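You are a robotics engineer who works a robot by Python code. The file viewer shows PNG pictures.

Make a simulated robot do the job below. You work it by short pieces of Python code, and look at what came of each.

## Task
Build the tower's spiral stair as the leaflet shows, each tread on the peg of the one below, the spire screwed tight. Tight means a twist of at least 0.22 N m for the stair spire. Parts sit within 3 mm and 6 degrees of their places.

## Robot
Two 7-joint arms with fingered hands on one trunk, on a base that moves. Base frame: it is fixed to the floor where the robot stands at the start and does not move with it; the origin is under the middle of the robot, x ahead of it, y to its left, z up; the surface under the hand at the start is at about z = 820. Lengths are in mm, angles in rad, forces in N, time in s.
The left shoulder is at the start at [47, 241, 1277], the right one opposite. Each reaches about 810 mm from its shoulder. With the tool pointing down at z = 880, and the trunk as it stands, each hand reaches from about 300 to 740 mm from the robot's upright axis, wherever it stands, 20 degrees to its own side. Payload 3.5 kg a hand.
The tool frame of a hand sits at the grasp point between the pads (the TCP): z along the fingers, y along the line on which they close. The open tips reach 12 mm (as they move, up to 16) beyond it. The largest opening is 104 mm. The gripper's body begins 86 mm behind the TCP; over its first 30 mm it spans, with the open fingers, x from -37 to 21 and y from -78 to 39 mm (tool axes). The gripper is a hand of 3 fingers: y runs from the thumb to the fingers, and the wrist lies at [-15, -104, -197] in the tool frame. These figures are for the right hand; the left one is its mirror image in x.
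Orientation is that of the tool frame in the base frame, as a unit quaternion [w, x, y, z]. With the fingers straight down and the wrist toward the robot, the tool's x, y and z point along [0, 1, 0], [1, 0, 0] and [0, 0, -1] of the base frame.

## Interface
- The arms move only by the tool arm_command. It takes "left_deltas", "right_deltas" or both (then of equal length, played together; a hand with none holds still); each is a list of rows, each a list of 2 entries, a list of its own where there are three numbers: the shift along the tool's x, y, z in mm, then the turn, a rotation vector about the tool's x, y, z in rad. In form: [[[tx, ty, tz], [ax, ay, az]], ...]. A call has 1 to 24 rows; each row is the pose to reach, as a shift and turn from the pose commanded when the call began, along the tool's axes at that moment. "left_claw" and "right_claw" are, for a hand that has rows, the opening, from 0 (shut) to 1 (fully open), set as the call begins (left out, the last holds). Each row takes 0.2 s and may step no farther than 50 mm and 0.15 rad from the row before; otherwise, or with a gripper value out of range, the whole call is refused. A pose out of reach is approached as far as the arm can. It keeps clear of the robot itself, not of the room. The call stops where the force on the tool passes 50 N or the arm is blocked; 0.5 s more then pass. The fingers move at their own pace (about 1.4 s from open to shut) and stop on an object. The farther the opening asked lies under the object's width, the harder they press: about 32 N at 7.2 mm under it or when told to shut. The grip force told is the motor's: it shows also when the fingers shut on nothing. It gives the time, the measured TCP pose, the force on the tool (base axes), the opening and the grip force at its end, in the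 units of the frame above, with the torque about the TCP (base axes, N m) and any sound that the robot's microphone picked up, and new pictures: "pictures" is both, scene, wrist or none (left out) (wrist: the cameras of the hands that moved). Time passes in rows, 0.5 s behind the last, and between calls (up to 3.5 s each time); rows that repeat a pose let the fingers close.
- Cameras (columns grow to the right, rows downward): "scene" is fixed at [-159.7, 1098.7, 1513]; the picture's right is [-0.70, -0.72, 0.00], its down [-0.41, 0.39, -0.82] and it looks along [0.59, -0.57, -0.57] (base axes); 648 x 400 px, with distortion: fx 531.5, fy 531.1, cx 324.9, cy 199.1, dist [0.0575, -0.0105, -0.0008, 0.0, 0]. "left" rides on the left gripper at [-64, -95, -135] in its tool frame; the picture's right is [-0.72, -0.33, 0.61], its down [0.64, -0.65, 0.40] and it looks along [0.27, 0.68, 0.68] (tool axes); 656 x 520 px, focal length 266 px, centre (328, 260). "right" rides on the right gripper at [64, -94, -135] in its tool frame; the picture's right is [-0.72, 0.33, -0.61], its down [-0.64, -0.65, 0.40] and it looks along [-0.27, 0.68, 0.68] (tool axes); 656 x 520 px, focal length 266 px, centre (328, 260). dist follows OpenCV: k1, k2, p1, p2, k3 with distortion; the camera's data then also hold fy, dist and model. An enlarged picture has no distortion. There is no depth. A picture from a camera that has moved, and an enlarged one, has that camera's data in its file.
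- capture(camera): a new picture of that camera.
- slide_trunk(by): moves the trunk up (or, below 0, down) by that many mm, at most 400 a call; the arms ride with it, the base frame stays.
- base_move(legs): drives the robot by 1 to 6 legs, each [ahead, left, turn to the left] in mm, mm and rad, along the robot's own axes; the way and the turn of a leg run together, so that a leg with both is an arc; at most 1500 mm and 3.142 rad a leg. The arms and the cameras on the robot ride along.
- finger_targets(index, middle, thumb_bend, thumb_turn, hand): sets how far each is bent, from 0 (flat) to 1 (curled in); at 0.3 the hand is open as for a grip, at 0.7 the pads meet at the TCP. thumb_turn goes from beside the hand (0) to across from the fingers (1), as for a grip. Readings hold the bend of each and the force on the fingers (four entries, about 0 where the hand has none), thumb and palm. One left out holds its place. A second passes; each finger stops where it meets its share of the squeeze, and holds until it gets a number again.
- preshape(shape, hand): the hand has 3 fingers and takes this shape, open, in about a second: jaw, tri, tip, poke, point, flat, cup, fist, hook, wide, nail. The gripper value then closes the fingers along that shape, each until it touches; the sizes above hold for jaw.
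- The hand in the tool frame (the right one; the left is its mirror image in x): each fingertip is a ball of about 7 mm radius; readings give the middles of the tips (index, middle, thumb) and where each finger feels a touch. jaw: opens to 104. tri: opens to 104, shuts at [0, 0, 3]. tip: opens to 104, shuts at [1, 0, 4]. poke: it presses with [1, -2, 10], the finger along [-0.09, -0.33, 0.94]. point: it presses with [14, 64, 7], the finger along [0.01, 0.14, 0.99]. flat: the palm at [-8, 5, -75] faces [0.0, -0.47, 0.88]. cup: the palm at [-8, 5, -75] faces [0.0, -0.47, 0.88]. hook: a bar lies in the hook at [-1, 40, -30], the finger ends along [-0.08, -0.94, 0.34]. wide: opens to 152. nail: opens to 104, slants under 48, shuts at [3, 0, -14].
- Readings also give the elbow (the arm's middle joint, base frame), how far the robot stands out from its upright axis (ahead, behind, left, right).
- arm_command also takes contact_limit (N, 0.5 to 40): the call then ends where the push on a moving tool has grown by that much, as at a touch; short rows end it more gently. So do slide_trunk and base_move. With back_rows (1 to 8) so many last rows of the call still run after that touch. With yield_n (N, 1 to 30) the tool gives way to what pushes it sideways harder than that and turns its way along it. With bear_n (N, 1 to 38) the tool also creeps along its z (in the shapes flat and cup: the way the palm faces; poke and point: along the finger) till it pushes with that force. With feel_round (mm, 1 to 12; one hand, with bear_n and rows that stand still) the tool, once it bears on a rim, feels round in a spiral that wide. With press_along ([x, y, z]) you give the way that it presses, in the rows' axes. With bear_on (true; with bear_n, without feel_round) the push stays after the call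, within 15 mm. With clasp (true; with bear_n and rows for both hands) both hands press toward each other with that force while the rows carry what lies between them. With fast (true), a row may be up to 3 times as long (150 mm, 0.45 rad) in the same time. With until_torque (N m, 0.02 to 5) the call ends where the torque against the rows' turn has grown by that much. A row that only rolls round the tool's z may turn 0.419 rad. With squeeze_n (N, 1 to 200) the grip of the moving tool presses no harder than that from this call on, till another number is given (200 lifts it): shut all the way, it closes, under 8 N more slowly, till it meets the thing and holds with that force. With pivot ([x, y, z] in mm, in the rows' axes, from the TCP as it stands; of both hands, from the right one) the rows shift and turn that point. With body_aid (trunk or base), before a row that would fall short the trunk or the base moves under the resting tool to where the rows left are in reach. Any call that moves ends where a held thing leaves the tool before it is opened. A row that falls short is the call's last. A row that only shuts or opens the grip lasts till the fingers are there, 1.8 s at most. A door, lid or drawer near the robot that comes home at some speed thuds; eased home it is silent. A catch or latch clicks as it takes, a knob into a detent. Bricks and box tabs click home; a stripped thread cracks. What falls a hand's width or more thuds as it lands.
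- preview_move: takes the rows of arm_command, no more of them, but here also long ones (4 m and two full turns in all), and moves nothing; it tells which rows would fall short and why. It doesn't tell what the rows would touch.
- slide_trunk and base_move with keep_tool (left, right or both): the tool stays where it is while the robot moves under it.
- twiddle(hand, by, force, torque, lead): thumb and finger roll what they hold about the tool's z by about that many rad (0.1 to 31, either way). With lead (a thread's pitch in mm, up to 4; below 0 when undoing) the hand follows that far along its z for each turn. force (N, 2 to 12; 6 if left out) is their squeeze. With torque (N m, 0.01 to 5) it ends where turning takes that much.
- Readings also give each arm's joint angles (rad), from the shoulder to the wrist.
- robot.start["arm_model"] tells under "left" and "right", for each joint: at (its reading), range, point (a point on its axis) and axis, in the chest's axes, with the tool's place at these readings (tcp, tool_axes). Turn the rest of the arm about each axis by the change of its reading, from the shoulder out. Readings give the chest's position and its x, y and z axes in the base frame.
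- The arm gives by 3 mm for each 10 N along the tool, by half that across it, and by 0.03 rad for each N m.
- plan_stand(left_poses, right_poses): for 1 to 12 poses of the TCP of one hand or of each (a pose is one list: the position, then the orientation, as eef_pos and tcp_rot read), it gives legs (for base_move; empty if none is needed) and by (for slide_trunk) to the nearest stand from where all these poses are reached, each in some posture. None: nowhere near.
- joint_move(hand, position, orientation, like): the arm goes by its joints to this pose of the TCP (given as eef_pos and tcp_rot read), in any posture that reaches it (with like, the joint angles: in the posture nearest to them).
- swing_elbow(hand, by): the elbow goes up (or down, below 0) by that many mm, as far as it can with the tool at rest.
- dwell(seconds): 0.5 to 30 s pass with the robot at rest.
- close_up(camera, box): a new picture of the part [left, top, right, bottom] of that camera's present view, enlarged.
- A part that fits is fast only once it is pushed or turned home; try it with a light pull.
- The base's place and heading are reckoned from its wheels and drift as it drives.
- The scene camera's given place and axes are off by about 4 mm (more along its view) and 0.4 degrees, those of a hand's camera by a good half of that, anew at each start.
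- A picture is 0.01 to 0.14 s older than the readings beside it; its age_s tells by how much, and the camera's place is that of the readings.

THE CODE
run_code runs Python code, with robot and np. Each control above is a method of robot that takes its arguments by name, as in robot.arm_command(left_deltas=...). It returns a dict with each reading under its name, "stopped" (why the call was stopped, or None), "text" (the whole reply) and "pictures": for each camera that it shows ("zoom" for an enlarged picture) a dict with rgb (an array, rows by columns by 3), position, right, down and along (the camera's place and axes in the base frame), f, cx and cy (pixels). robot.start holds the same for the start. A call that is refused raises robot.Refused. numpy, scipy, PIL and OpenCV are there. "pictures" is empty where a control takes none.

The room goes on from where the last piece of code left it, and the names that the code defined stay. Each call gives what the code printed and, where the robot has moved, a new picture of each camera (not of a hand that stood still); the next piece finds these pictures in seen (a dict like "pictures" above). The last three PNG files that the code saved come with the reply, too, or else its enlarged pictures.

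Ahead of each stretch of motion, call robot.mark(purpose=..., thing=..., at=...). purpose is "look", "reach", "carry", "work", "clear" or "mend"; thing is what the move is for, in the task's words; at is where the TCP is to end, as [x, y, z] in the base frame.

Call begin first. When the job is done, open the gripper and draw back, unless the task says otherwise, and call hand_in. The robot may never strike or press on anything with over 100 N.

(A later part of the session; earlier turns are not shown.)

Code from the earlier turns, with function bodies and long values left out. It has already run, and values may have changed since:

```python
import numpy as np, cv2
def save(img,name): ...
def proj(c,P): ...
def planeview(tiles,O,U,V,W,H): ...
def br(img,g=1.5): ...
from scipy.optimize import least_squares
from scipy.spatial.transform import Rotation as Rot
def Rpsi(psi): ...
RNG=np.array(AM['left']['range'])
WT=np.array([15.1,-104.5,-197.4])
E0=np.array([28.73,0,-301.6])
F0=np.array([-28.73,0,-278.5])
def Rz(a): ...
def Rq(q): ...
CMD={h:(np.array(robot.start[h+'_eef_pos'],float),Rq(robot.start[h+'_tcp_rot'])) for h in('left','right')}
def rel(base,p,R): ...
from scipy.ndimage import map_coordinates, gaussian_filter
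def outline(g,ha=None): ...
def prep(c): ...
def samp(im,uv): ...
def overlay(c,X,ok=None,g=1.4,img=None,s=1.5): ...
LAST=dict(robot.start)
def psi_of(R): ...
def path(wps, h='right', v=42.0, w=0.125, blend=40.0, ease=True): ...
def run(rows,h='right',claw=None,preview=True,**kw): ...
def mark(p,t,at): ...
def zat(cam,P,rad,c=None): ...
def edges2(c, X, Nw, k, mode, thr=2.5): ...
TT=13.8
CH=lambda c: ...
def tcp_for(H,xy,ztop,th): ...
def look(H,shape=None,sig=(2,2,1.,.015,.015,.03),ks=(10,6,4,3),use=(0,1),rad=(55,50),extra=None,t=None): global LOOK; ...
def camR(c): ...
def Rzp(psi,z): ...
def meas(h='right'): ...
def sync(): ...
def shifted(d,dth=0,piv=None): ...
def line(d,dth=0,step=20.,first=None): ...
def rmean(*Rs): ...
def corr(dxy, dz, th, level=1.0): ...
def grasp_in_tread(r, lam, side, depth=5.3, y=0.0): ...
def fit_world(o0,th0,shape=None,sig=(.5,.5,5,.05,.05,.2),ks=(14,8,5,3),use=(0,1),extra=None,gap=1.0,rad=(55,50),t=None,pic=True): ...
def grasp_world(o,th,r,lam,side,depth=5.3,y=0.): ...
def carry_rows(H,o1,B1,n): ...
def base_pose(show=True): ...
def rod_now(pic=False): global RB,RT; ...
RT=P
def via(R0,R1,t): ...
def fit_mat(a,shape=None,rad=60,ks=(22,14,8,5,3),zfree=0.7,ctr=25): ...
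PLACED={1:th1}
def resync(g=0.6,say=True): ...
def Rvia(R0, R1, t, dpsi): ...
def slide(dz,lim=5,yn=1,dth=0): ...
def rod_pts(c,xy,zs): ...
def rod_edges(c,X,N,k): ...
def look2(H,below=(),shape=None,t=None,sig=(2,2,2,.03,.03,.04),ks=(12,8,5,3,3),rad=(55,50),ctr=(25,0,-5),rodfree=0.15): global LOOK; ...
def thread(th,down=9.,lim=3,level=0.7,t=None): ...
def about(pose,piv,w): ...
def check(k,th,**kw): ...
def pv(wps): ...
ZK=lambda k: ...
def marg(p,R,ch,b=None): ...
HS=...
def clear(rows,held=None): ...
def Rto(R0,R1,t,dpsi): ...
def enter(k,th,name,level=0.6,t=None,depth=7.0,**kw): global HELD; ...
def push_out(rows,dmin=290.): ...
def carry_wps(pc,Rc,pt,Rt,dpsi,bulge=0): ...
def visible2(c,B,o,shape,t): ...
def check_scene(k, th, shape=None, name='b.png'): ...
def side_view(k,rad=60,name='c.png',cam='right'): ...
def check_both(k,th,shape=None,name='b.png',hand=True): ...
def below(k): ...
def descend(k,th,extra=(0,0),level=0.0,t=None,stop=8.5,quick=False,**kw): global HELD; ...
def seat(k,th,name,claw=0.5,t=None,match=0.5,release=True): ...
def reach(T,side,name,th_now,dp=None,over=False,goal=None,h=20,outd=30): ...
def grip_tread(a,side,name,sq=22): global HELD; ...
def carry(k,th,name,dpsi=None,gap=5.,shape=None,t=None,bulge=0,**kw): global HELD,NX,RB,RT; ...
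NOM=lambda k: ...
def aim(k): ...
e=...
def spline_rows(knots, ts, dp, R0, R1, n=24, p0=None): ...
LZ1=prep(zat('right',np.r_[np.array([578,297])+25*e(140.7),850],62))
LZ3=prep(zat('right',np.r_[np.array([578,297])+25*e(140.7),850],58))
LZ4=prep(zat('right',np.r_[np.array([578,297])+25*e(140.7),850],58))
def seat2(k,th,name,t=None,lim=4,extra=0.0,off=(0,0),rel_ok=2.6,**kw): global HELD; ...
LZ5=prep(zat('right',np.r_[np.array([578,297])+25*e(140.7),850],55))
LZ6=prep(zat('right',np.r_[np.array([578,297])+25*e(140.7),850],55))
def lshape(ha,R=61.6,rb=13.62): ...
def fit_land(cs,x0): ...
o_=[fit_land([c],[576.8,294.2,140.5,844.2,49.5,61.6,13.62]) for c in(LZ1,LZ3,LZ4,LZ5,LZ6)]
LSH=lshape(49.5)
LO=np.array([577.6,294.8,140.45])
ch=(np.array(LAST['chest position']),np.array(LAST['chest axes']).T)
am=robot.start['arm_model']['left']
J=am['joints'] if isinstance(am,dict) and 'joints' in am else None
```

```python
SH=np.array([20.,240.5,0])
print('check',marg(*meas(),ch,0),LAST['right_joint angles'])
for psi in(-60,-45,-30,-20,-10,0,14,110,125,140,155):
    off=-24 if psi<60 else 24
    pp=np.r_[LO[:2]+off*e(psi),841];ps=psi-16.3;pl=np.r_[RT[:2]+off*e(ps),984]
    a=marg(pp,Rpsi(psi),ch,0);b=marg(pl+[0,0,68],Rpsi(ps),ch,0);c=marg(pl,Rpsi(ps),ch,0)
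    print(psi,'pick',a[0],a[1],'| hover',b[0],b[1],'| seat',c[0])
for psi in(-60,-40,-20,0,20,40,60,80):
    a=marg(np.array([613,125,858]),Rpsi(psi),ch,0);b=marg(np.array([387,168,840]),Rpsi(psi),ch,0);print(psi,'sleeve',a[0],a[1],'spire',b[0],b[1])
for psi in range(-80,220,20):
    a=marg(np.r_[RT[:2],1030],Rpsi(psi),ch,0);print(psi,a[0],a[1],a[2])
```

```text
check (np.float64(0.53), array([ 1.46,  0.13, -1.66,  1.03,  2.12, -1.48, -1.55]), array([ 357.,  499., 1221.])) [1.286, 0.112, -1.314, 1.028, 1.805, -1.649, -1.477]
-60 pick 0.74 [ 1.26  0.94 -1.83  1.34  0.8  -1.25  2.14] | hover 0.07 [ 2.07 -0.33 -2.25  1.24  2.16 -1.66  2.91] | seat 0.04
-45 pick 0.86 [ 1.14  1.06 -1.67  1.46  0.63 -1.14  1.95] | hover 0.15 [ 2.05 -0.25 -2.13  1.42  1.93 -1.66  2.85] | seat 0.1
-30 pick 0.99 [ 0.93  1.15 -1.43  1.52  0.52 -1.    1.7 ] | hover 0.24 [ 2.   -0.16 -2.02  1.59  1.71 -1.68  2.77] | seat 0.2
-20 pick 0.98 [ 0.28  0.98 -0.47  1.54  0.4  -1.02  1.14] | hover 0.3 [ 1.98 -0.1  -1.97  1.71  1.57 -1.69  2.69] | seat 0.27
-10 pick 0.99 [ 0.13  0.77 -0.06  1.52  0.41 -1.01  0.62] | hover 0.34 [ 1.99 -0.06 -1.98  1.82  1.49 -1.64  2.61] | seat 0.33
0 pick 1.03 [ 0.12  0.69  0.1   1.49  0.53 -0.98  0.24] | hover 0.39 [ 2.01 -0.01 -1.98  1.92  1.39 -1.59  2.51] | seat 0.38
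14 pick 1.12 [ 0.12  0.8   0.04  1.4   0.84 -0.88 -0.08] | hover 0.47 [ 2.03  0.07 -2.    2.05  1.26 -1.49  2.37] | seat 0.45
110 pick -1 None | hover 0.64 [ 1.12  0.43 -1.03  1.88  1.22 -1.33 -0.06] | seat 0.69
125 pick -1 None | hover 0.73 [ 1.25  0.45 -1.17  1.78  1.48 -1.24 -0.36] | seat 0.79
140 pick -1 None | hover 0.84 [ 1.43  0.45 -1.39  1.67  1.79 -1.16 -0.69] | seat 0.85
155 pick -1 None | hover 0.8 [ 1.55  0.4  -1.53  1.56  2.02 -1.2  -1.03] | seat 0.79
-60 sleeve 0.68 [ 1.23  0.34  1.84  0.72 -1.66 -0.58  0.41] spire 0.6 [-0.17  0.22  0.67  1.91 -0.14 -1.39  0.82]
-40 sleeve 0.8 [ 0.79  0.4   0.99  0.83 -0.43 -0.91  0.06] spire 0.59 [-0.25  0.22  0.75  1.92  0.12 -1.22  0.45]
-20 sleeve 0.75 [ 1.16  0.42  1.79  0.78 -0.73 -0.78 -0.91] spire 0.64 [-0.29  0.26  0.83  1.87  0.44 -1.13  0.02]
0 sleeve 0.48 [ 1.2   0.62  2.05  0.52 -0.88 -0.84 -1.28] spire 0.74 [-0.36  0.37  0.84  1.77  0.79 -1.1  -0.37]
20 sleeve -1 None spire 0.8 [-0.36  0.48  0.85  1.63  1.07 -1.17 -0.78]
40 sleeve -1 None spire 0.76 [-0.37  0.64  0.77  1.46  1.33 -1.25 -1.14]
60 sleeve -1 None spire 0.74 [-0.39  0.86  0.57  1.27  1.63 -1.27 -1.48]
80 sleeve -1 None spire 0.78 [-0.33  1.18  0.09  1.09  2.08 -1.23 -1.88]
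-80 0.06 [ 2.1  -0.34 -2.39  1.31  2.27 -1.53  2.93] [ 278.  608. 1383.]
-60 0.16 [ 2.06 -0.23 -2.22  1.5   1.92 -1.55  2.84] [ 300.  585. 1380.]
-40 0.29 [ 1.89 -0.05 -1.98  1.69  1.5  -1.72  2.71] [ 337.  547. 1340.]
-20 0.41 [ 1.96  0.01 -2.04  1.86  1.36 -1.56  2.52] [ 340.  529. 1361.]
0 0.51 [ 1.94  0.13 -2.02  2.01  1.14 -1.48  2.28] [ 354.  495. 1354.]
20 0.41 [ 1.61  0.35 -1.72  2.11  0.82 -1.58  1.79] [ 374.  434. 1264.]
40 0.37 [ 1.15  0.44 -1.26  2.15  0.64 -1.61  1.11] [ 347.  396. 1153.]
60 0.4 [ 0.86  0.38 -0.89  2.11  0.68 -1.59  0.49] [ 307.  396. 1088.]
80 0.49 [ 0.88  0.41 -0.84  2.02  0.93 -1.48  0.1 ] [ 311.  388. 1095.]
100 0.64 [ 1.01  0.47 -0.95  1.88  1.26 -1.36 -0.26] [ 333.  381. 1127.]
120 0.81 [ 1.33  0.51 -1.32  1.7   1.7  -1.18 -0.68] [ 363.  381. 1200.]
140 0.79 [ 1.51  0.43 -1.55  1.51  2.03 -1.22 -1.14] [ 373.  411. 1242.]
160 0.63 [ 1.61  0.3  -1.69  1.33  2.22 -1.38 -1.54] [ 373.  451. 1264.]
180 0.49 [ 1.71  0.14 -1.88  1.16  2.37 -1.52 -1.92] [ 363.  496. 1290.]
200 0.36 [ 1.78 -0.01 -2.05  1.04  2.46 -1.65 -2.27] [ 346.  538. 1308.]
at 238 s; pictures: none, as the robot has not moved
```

```python
pl,Rl=meas('left');c=CH(zat('right',pl+[0,0,30],110))
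s=4.5;img=planeview([c],pl-100*Rl[:,1]-120*Rl[:,2],Rl[:,1]/s,Rl[:,2]/s,int(200*s),int(150*s));img=br(img,1.5)
for y in range(-100,101,10): cv2.line(img,(int((y+100)*s),0),(int((y+100)*s),img.shape[0]),(255,255,0) if y%50==0 else (120,120,60),1)
for z in range(-120,31,10): cv2.line(img,(0,int((z+120)*s)),(img.shape[1],int((z+120)*s)),(255,255,0) if z==0 else (120,120,60),1)
print((c['position']-pl)@Rl);save(img,'c.png')
```

```text
[-506.401  149.837  -63.494]
at 238 s; pictures: c.png
```

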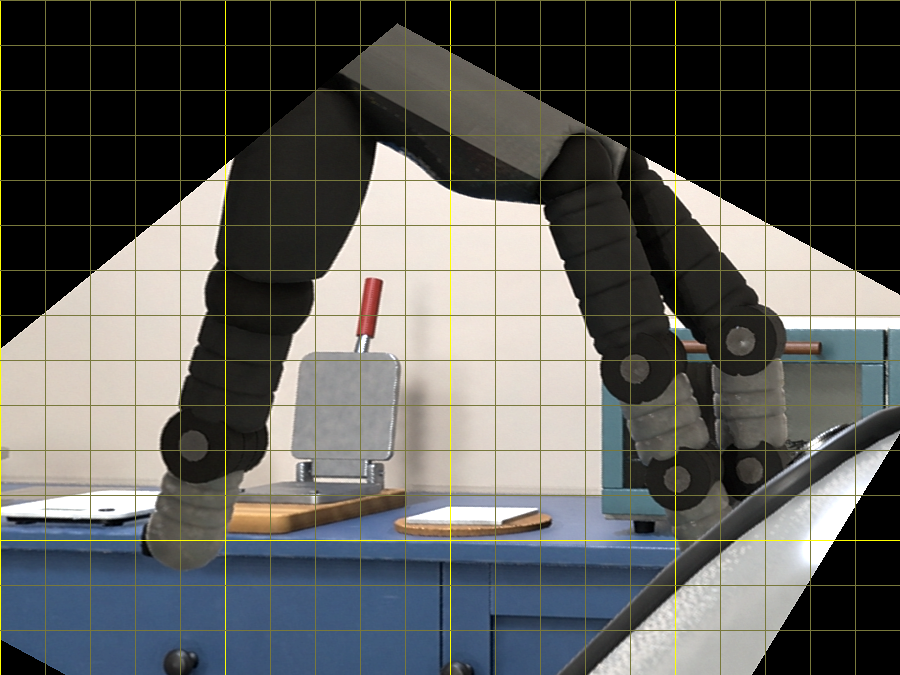

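```python
PREL=-150.5
def land_grasp(a,zt):
    Rg=Rpsi(a[2]+PREL);return np.r_[a[:2],zt-3.0]-24.9*Rg[:,1]+2.5*Rg[:,0],Rg
pg,Rg=land_grasp(LO,844.2);print(pg,psi_of(Rg))
rows,pg,Rg=reach(None,0,'landing',66,over=True,goal=(pg,Rg),h=24,dp=psi_of(Rg)-psi_of(CMD['right'][1]))
for p,R in rows: print(np.round(p),round(psi_of(R)))
```

```text
[553.518 301.607 841.2  ] -10.050000000000011
   cmd err [ 1.355  1.759 -1.207] [ 0.168 -0.051 -0.173]
25 turn -168
rod [ 18  21  26  24  16  19  44  63  80  96 114 135 159 185 213 241 270 299 308 312 317 323 331 339 344] leaflet 105 spire 148
low [ 961  969  995 1036 1054 1055 1051 1041 1031 1021 1011 1001  991  981  971  961  951  941  931  922  912  902  891  866  853]
[358. 752. 979.] 158
[359. 755. 996.] 158
[ 361.  760. 1044.] 158
[ 369.  744. 1067.] 153
[ 381.  708. 1068.] 145
[ 394.  672. 1069.] 137
[ 405.  642. 1065.] 129
[ 414.  622. 1055.] 121
[ 423.  602. 1045.] 113
[ 432.  582. 1035.] 105
[ 440.  561. 1025.] 97
[ 449.  541. 1015.] 89
[ 458.  521. 1005.] 80
[467. 500. 995.] 72
[476. 480. 985.] 64
[485. 460. 975.] 56
[493. 439. 965.] 48
[502. 419. 955.] 40
[511. 399. 944.] 32
[520. 379. 934.] 24
[529. 358. 924.] 15
[538. 338. 914.] 7
[546. 318. 903.] -1
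[551. 306. 878.] -7
[554. 302. 865.] -10
at 238 s; pictures: none, as the robot has not moved
```

```python
pc,Rc=CMD['right'];out=np.r_[e(66),0];u=(pg-pc)*[1,1,0];u/=np.linalg.norm(u);dp=psi_of(Rg)-psi_of(Rc)
st=np.r_[0,0,2.5,7,[8.3]*18,6,2.7];ts=np.cumsum(st)/st.sum()
rows=spline_rows({1:pc+[0,0,7]+out,2:pc+[0,0,30]+4*out,3:pc+[0,0,68]+7*out,4:np.r_[(pc+5*out+10*u)[:2],RT[2]+30],6:np.r_[(pc+72*u)[:2],RT[2]+34],20:pg-42*u+[0,0,88],22:pg-6*u+[0,0,52],24:pg+[0,0,24]},ts,dp,Rc,Rg)
HS50=HS.copy();HS=HS50.copy();HS[:12,1]+=np.sign(HS[:12,1])*np.array([20,14,4,0]*3)
clear(rows)
print(max(Rot.from_matrix(a[1].T@b[1]).magnitude() for a,b in zip(rows[:-1],rows[1:])),max(np.linalg.norm(a[0]-b[0]) for a,b in zip(rows[:-1],rows[1:])))
mark('reach','landing',pg)
r=run(rows,claw=0.92)
if r:
    print(r['right_joint angles'],r['right_fingertips'])
    LZ7=prep(zat('right',np.r_[LO[:2]+22*e(140),848],58));xl,im=fit_land([LZ7],np.r_[LO,844.2,49.5,61.6,13.62]);save(im,'a.png');NX=check_both(9,PLACED[9])
```

```text
rod [ 18  22  39  45  28  17  20  40  66  91 119 150 182 215 248 282 315 332 335 339 343 348 346 345] leaflet 109 spire 148
low [ 961  972  998 1033 1052 1055 1055 1051 1046 1040 1031 1021 1011  999  986  973  959  945  931  917  900  881  866  853]
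0.14505471375856252 38.11823710509194
t 243.3 stop None p [556.394 304.073 865.092] psi -9.96 z-axis [ 0.002  0.007 -1.   ] F [-0.2, 1.6, 0.2] T [-0.02, 0.01, 0.01] open 94.9 grip 0.0
    ["right joints allow a turn about the tool's z of: [2.094, -0.349]"]
[0.754, 1.265, -1.196, 1.592, 0.586, -0.768, 1.292] [[6.0, 55.0, 4.2], [-10.7, 54.5, 4.4], [0.0, -54.8, 2.8]]
[578.458 295.303 140.508 844.218  49.498  61.668  13.687] med 0.19
tread 9 theta 65.66 step 34.50 hole above seat 1.89 socket -0.51 tilt [2.713 1.403] n [90] next 101.53
at 243 s; pictures: scene, right, a.png, b.png
```

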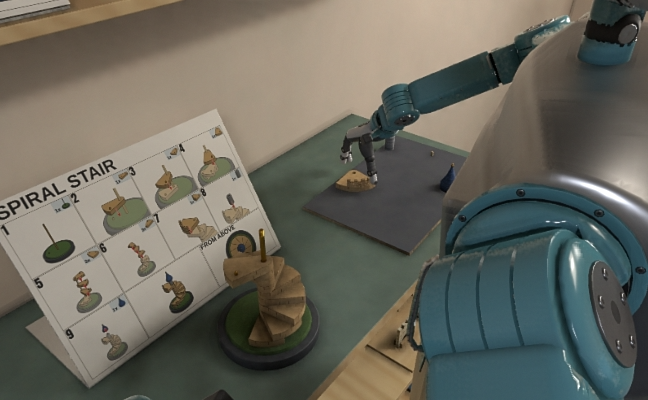

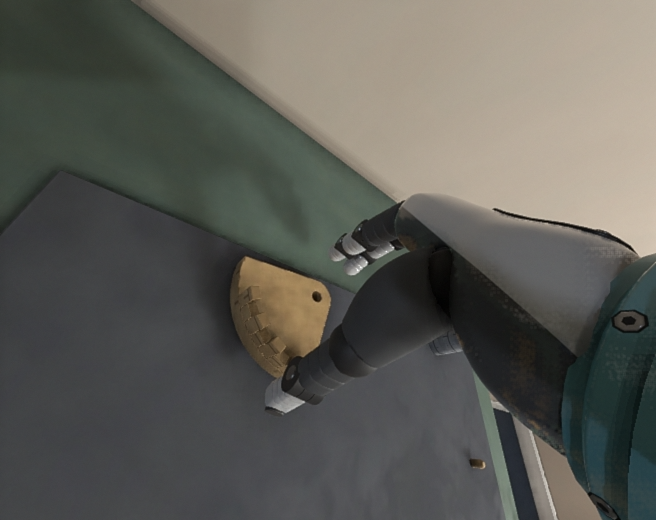

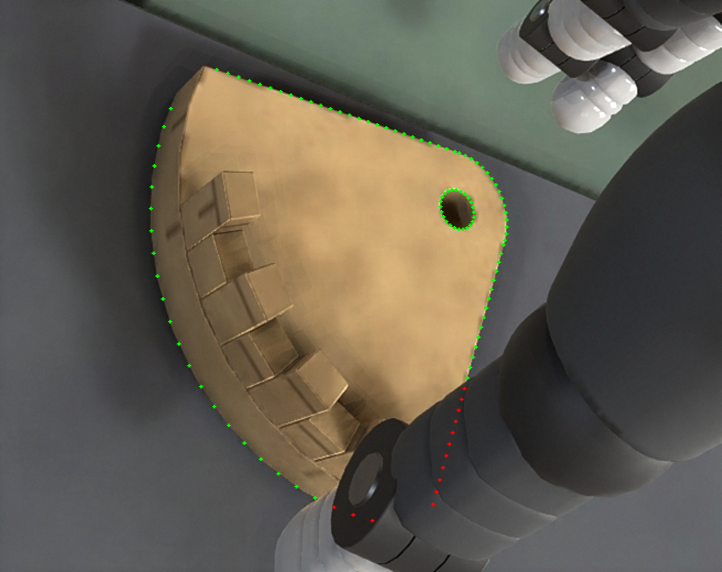

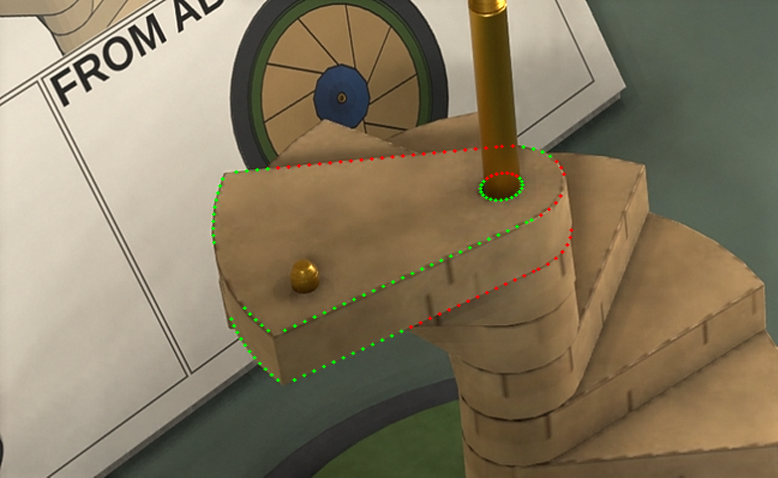

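```python
resync(0.7);pm,Rm=meas();CMD['right']=((CMD['right'][0]+pm)/2,CMD['right'][1])
pg,Rg=land_grasp(xl,xl[3]);mark('reach','landing',pg)
r=run([(pg+[0,0,h],Rg) for h in(18,12,7,3.5,1.5,0.3,-0.7)],contact_limit=3)
print('down at',meas()[0]-pg,r['right_finger forces'])
if meas()[0][2]-pg[2]<3:
    if r['stopped']: CMD['right']=(np.r_[pg[:2],meas()[0][2]],Rg)
    r=run([CMD['right']]*4,claw=0,squeeze_n=24);print(r['right_finger forces'],r['right_fingertips'])
    pc=CMD['right'][0];H=(Rg.T@(np.r_[xl[:2],xl[3]]-pc),Rg.T@Rz(np.radians(xl[2])))
    HELD=look(H,shape=LSH,sig=(3,3,1.,.02,.02,.06),ks=(16,10,6,4,3),use=(0,),rad=(62,55))
    print(r['text'][r['text'].find('right_finger'):][:700])
```

```text
cmd err [ 2.529  2.58  -0.754] [ 0.316 -0.098  0.118]
t 245.1 stop None p [554.067 301.115 840.258] psi -9.81 z-axis [ 0.001 -0.008 -1.   ] F [0.0, 0.5, 0.0] T [-0.02, 0.02, 0.02] open 94.9 grip 0.0
    ["right joints allow a turn about the tool's z of: [1.92, -0.349]"]
down at [-0.302 -0.971 -0.96 ] [0.0, 0.0, 0.1, 0.0, 0.1, 0.0]
t 247.1 stop None p [554.17  301.12  840.218] psi -9.80 z-axis [ 0.001 -0.008 -1.   ] F [-0.6, 0.7, -0.4] T [-0.03, 0.01, -0.02] open 64.7 grip 24.3
    ["right joints allow a turn about the tool's z of: [1.92, -0.349]"]
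[15.4, 7.8, 0.0, 0.0, 23.2, 0.0] [[6.9, 41.2, 3.9], [-12.0, 39.5, 3.8], [0.2, -41.0, 3.5]]
in hand [-1.596 24.453 -3.127] turn [ 0.197 -0.662  0.323] scene gap [0. 0. 0.] n [100, 0] med 0.26
hole-rod [ 224.59  -441.484] scene [ 224.59  -441.484] top z 843.42 theta 141.01 tilt deg [0.558 0.17 ]
right_finger forces: [15.4, 7.8, 0.0, 0.0, 23.2, 0.0]
right_fingertips: [[6.9, 41.2, 3.9], [-12.0, 39.5, 3.8], [0.2, -41.0, 3.5]]
right_touch: [[5.2, 37.9, 4.4], [-9.4, 36.5, 3.3], [0.2, -37.6, 1.8]]
right_joint angles: [0.717, 1.222, -1.201, 1.534, 0.529, -0.735, 1.321]
right_elbow: [244.8, 179.0, 1182.9]
right joints allow a turn about the tool's z of: [1.92, -0.349]
trunk travel left (down, up): [-375.0, 379.0]
robot x, y, heading: [-49.9, 624.3, 0.331]
stands out: [524.0, 240.0, 572.0, 577.0]
chest position: [-25.0, 632.3, 1281.0]
chest axes: [[0.9422, 0.3265, -0.0751], [-0.3274, 0.9449, 0.0], [0.071, 0.0246, 0.9972]]
at 247 s; pictures: scene, right, a.png
```

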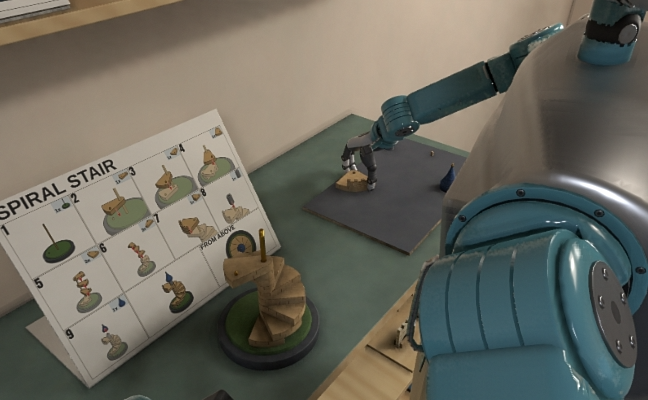

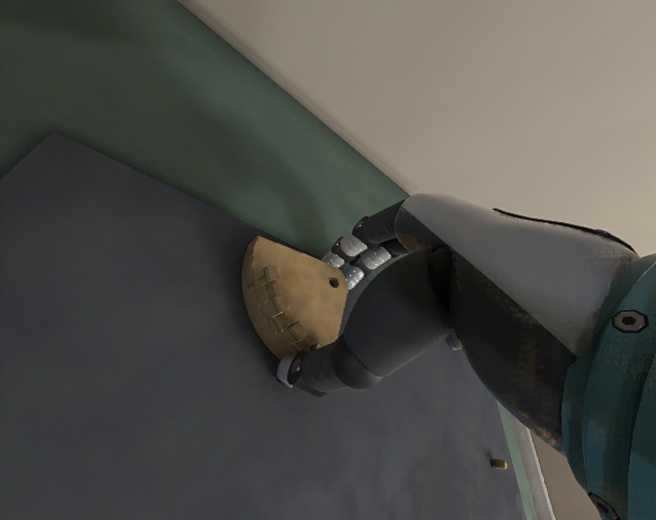

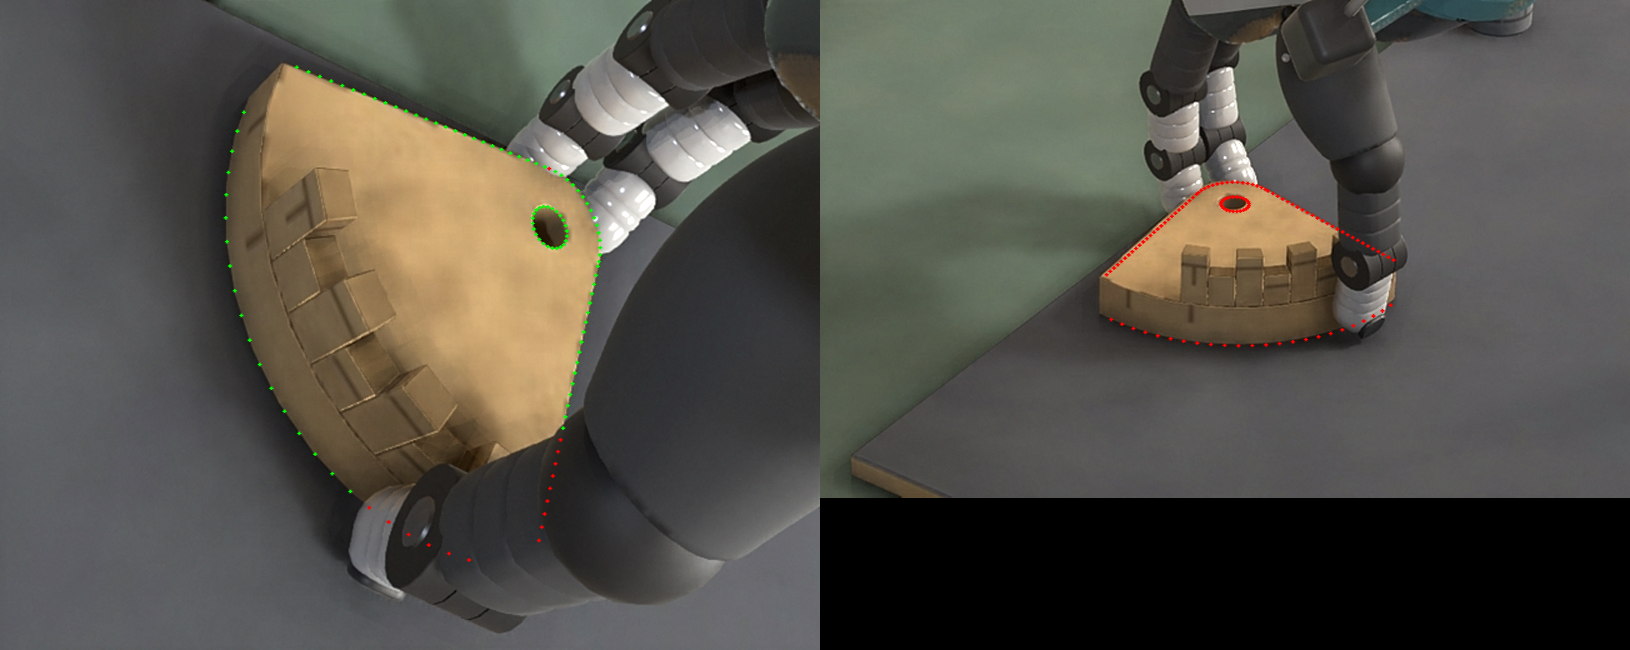

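```python
P=rod_now();TG=124.5
pc,Rc=CMD['right'];pt,Rt=tcp_for(HELD,RT,RT[2]+20,TG)
for b in(0,35):
    rows=path(carry_wps(pc,Rc,pt,Rt,psi_of(Rt)-psi_of(Rc),b),blend=16)
    print(b,len(rows),[int(np.linalg.norm(p+R@[-15,-104,-197]-np.array([73,412,1278.]))) for p,R in rows])
    print([marg(p,R,ch,0)[0] for p,R in rows])
    print(robot.preview_move(right_deltas=[rel(CMD['right'],*a) for a in rows+[(pt-[0,0,68],Rt)]])['text'])
```

```text
rod tip [ 353.545  736.763 1034.957] moved [ 0.146 -0.128] err 0.091
0 16 [447, 423, 395, 369, 346, 328, 315, 307, 305, 309, 319, 335, 356, 381, 400, 404]
[np.float64(0.93), np.float64(0.8), np.float64(0.66), np.float64(0.55), np.float64(0.45), np.float64(0.37), np.float64(0.32), np.float64(0.28), np.float64(0.28), np.float64(0.29), np.float64(0.33), np.float64(0.4), np.float64(0.45), np.float64(0.42), np.float64(0.34), np.float64(0.33)]
every row is in reach
right fingertips at the last pose, as now bent (base frame): [[371.0, 736.0, 978.0], [360.0, 720.0, 978.0], [294.0, 766.0, 978.0]]
35 16 [447, 423, 399, 378, 361, 349, 341, 339, 343, 349, 353, 363, 377, 391, 402, 404]
[np.float64(0.93), np.float64(0.8), np.float64(0.68), np.float64(0.59), np.float64(0.51), np.float64(0.46), np.float64(0.43), np.float64(0.42), np.float64(0.43), np.float64(0.45), np.float64(0.45), np.float64(0.47), np.float64(0.46), np.float64(0.41), np.float64(0.34), np.float64(0.33)]
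every row is in reach
right fingertips at the last pose, as now bent (base frame): [[371.0, 736.0, 978.0], [360.0, 720.0, 978.0], [294.0, 766.0, 978.0]]
at 247 s; pictures: scene, 1280_zoom.png
```

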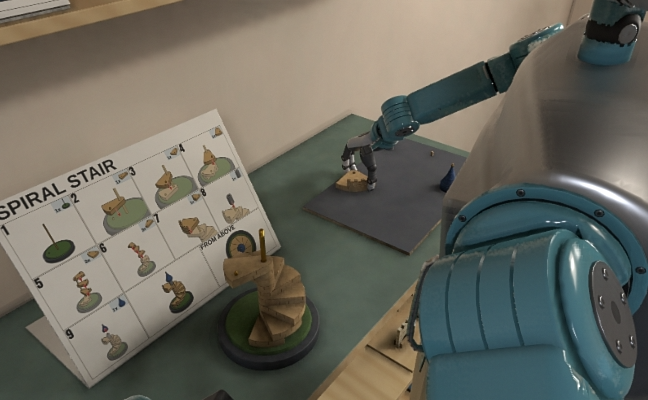

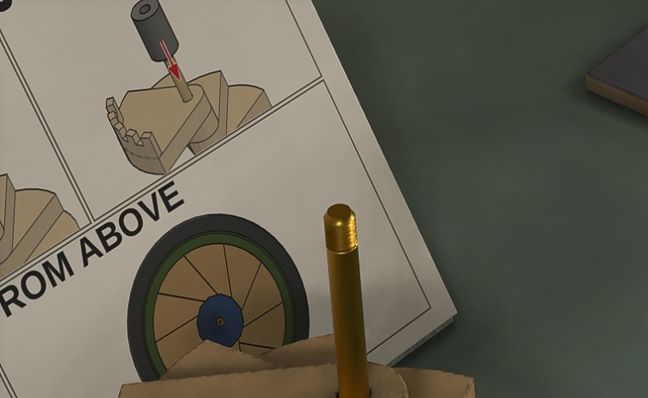

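```python
r=carry(10,TG,'landing',shape=LSH,bulge=35,rad=(62,58))
```

```text
rod tip [ 353.545  736.763 1034.957] moved [ 0.146 -0.128] err 0.091
   cmd err [-0.684 -1.276  0.341] [-0.467 -0.099  0.181]
rod [345 343 329 291 252 214 177 143 114  93  87  66  39  28] leaflet 79 spire 136
low [ 830  839  858  888  903  916  930  944  957  971  985 1003 1024 1044]
t 250.9 stop None p [ 331.162  749.89  1050.302] psi -26.49 z-axis [ 0.012 -0.011 -1.   ] F [-0.2, -0.4, -0.1] T [0.0, 0.01, -0.03] open 64.5 grip 24.1
    ["right joints allow a turn about the tool's z of: [1.047, -1.92]"]
17 [16.8, 9.5, 0.0, 0.1, 23.0, 0.1] [1.833, -0.024, -1.84, 1.801, 1.353, -1.834, 2.581]
tread 9 theta 65.77 step 34.60 hole above seat 1.73 socket -0.57 tilt [2.78  1.194] n [87, 40] next 101.61
in hand [-1.334 24.28  -2.536] turn [ 1.101  0.646 -1.29 ] cam [-0.418 -1.038  1.073] [ 0.223  0.031 -0.058] rod [-0.006  0.134  0.094] n [76, 46, 0, 0, 0, 7, 7, 38]
HOLE bottom-rod [0.857 0.71 ] top [0.919 1.051] sd [0.378 0.253 0.335] top z 1053.01 theta 123.21 tilt [0.256 1.415]
at 251 s; pictures: scene, right, b.png, a.png
```

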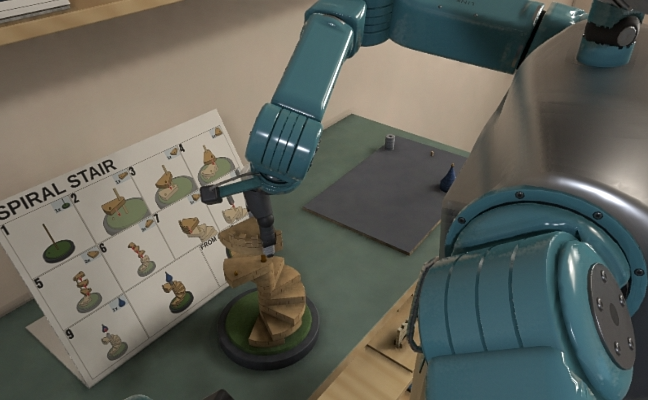

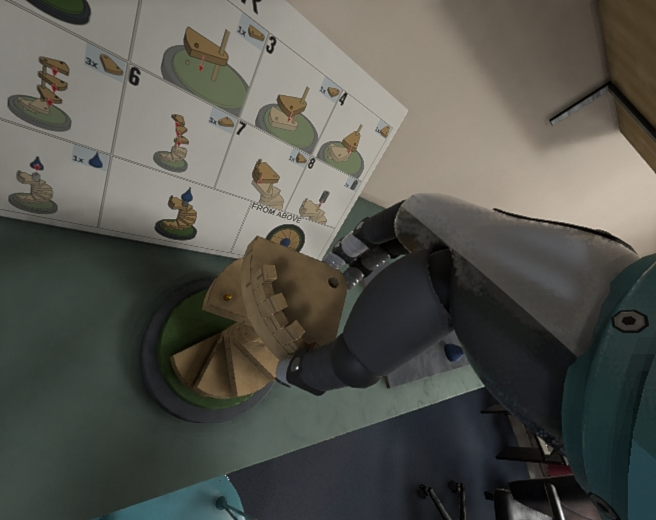

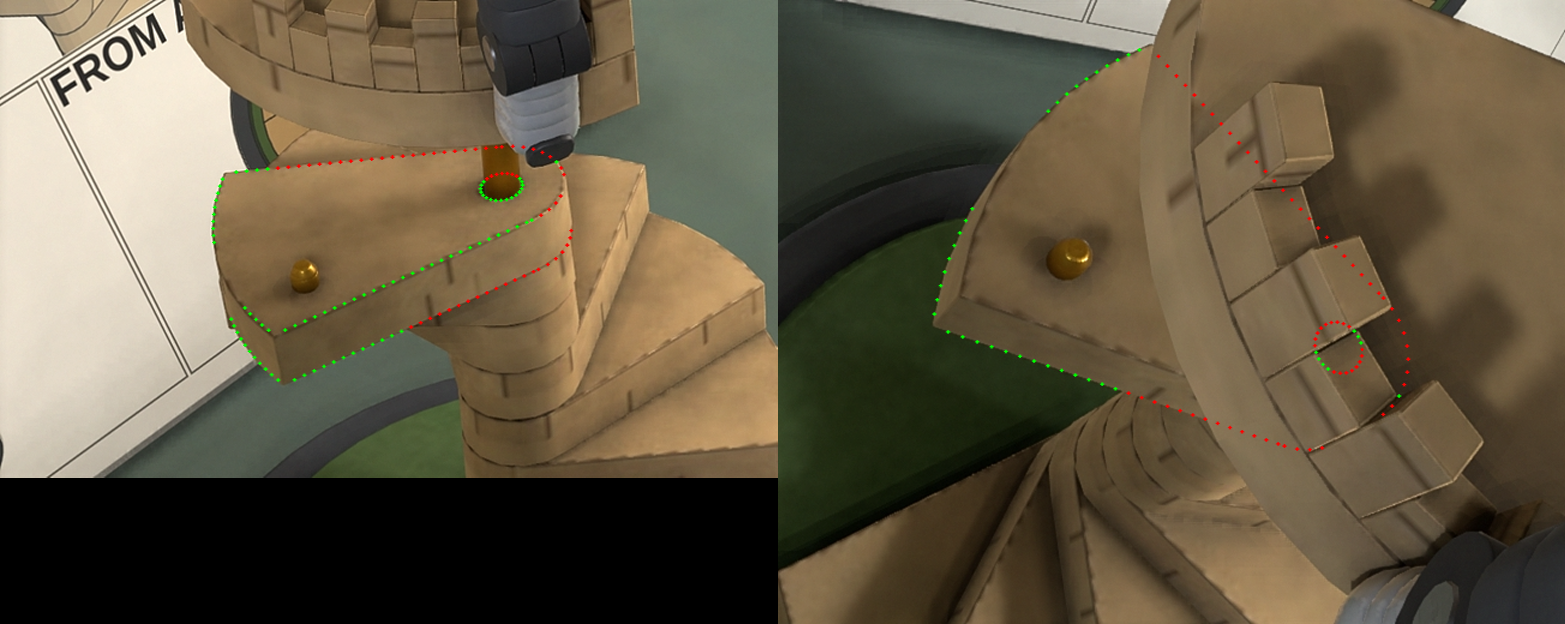

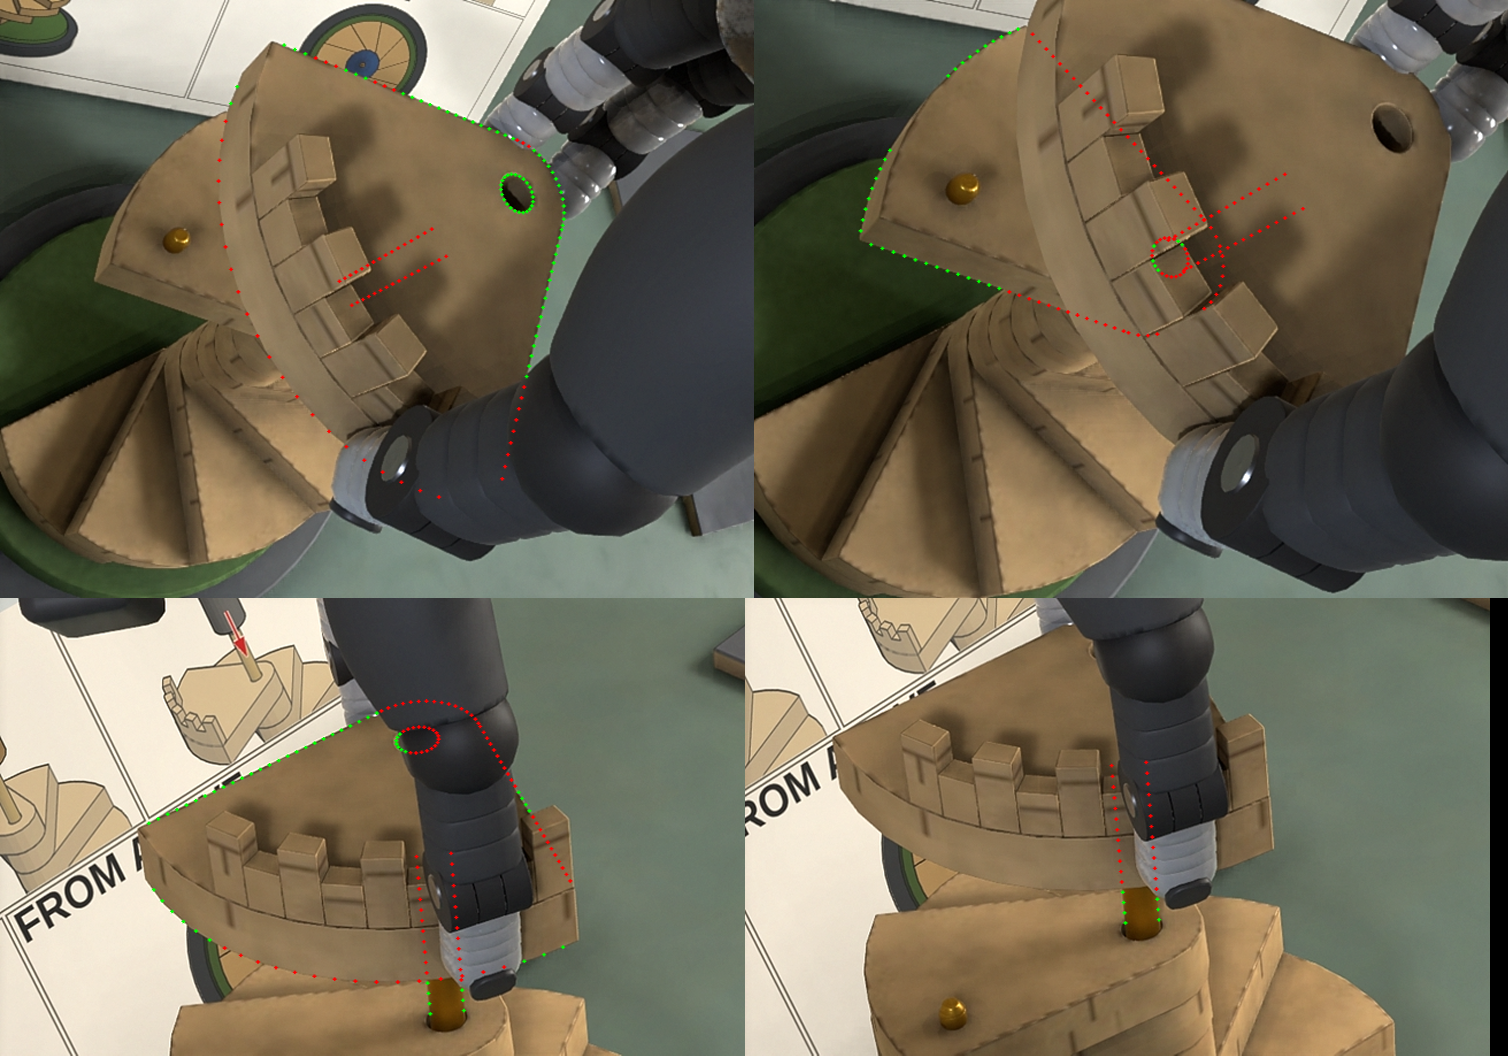

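```python
_edges2=edges2
def edges3(c,X,Nw,k,mode,thr=2.5):
    tg,n,ok=_edges2(c,X,Nw,k,mode,thr)
    if LANDING_EDGE and k<=5:
        d=c['position']-X;near=((Nw*d).sum(1)>0)&(mode==1)&~ok&(X[:,2]>ZK(9)+4)
        if near.any():
            uv=proj(c,X);t=np.c_[-n[:,1],n[:,0]];s=np.arange(-k-1,k+1.01,0.25)
            pr=sum(samp(c['_g'],uv[:,None]+s[None,:,None]*n[:,None]+o*t[:,None]) for o in range(-5,6))/11
            g=gaussian_filter(-np.gradient(pr,s,axis=1),(0,2));i=g.argmax(1);gm=g[np.arange(len(i)),i]
            q=uv-4*n;rr,gg,bb=[samp(c['_c'][...,j],q) for j in range(3)]
            new=near&(gm>1.2)&(np.abs(s[i])<k)&(rr>1.3*bb)&(rr>1.08*gg);tg=np.where(new[:,None],uv+s[i][:,None]*n,tg);ok=ok|new
    return tg,n,ok
LANDING_EDGE=True;edges2=edges3
H_MAT=(np.array([-1.596,24.453,-3.127]),H[1]@Rot.from_rotvec(np.radians([0.197,-0.662,0.323])).as_matrix())
H1=look2(H_MAT,below(10),shape=LSH,rad=(62,58),sig=(.4,.4,.4,.004,.004,.02),ks=(12,8,5,4,3))
H2=look2(H_MAT,below(10),shape=LSH,rad=(62,58),ks=(12,8,5,4,3))
```

```text
in hand [-1.363 24.28  -2.475] turn [ 0.619  0.241 -0.882] cam [-0.531 -1.066  1.33 ] [ 0.254  0.01  -0.225] rod [-0.03   0.134  0.102] n [86, 52, 0, 0, 0, 7, 7, 39]
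HOLE bottom-rod [1.155 0.805] top [1.192 1.017] sd [0.404 0.234 0.36 ] top z 1052.75 theta 123.75 tilt [0.152 0.88 ]
in hand [-1.381 24.362 -2.44 ] turn [ 0.958  0.458 -1.135] cam [-0.448 -1.005  1.123] [ 0.255  0.019 -0.137] rod [-0.022  0.159  0.097] n [86, 52, 0, 0, 0, 7, 7, 40]
HOLE bottom-rod [1.025 0.677] top [1.088 0.969] sd [0.333 0.229 0.28 ] top z 1052.88 theta 123.44 tilt [0.262 1.212]
at 251 s; pictures: a.png
```

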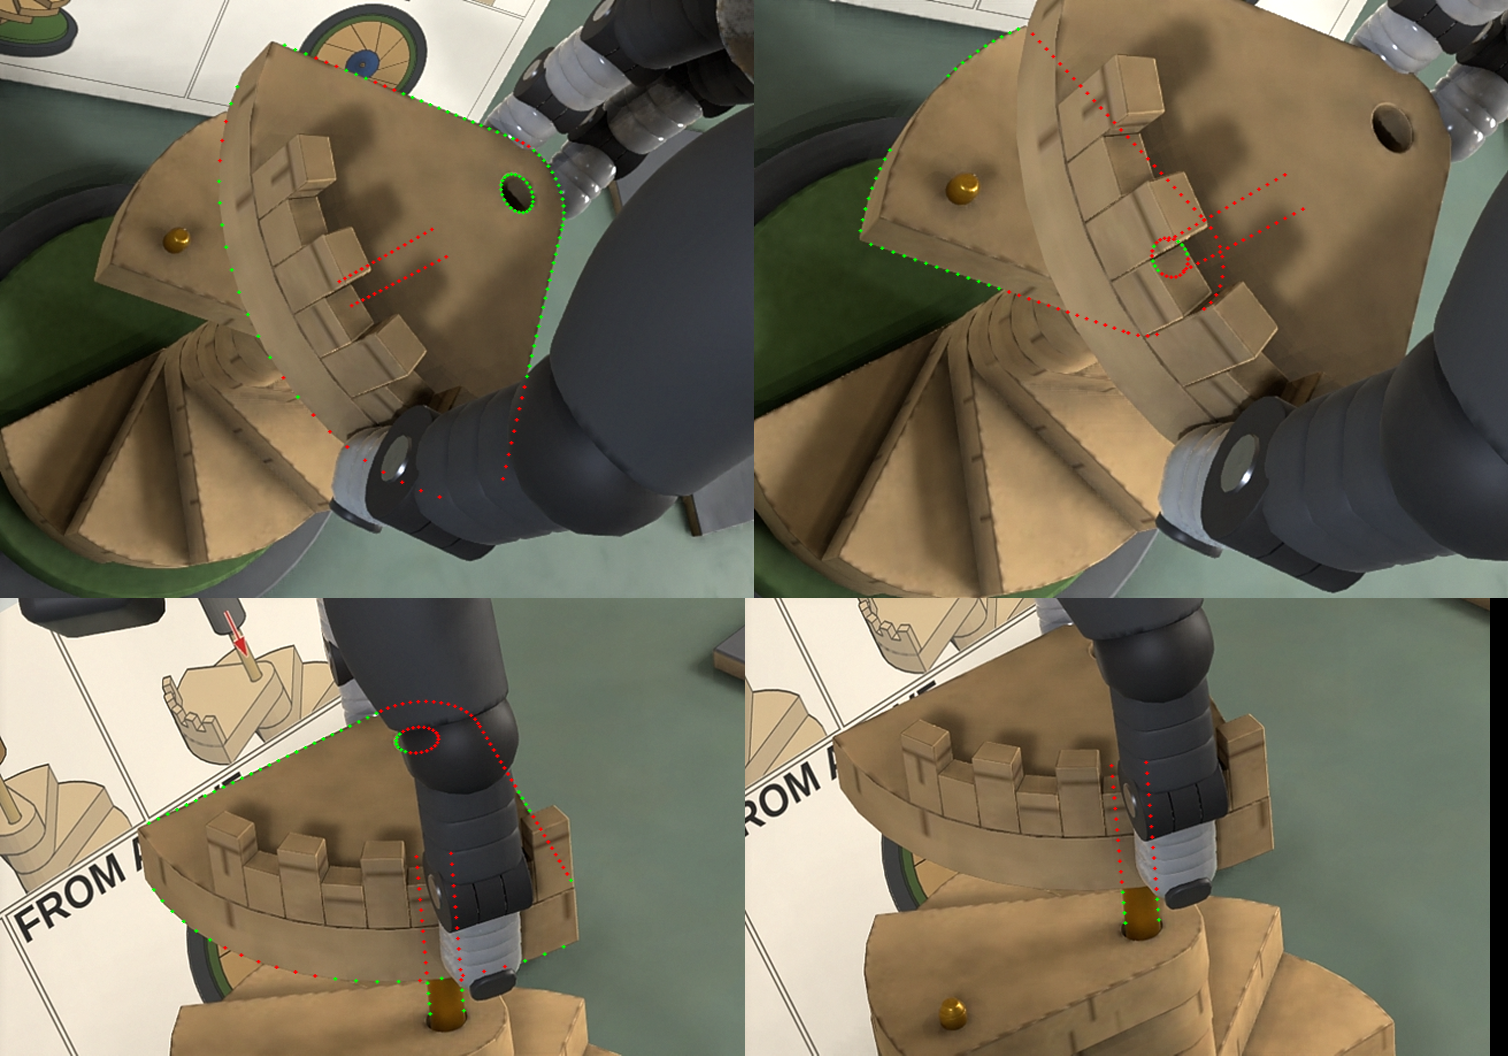

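```python
HELD=H2;TG=124.4
LK=dict(shape=LSH,rad=(62,58),ks=(12,8,5,4,3))
r=enter(10,TG,'landing',level=0.8,depth=7.8,**LK)
print(r['right_finger forces'])
z=zat('right',LOOK['o'],12);save(br(z['rgb'],2.2),'c.png')
```

```text
t 252.4 stop None p [ 330.375  746.901 1038.089] psi -25.47 z-axis [ 0.017  0.007 -1.   ] F [-0.9, -0.1, -1.0] T [-0.02, -0.01, 0.0] open 64.9 grip 23.7
    ["right joints allow a turn about the tool's z of: [0.524, -1.92]"]
in hand [-0.964 24.31  -2.421] turn [0.223 0.149 0.522] cam [-0.504 -1.453 -0.638] [ 0.038 -0.024 -0.1  ] rod [0.023 0.068 0.   ] n [84, 53, 0, 0, 0, 0, 0, 34]
HOLE bottom-rod [-0.638 -0.187] top [-0.578 -0.098] sd [0.282 0.216 0.249] top z 1041.54 theta 124.85 tilt [0.247 0.368]
exec err [-0.667 -0.601  0.657]
[17.3, 11.3, 0.0, 0.0, 23.7, 0.0]
at 252 s; pictures: scene, right, a.png, c.png
```

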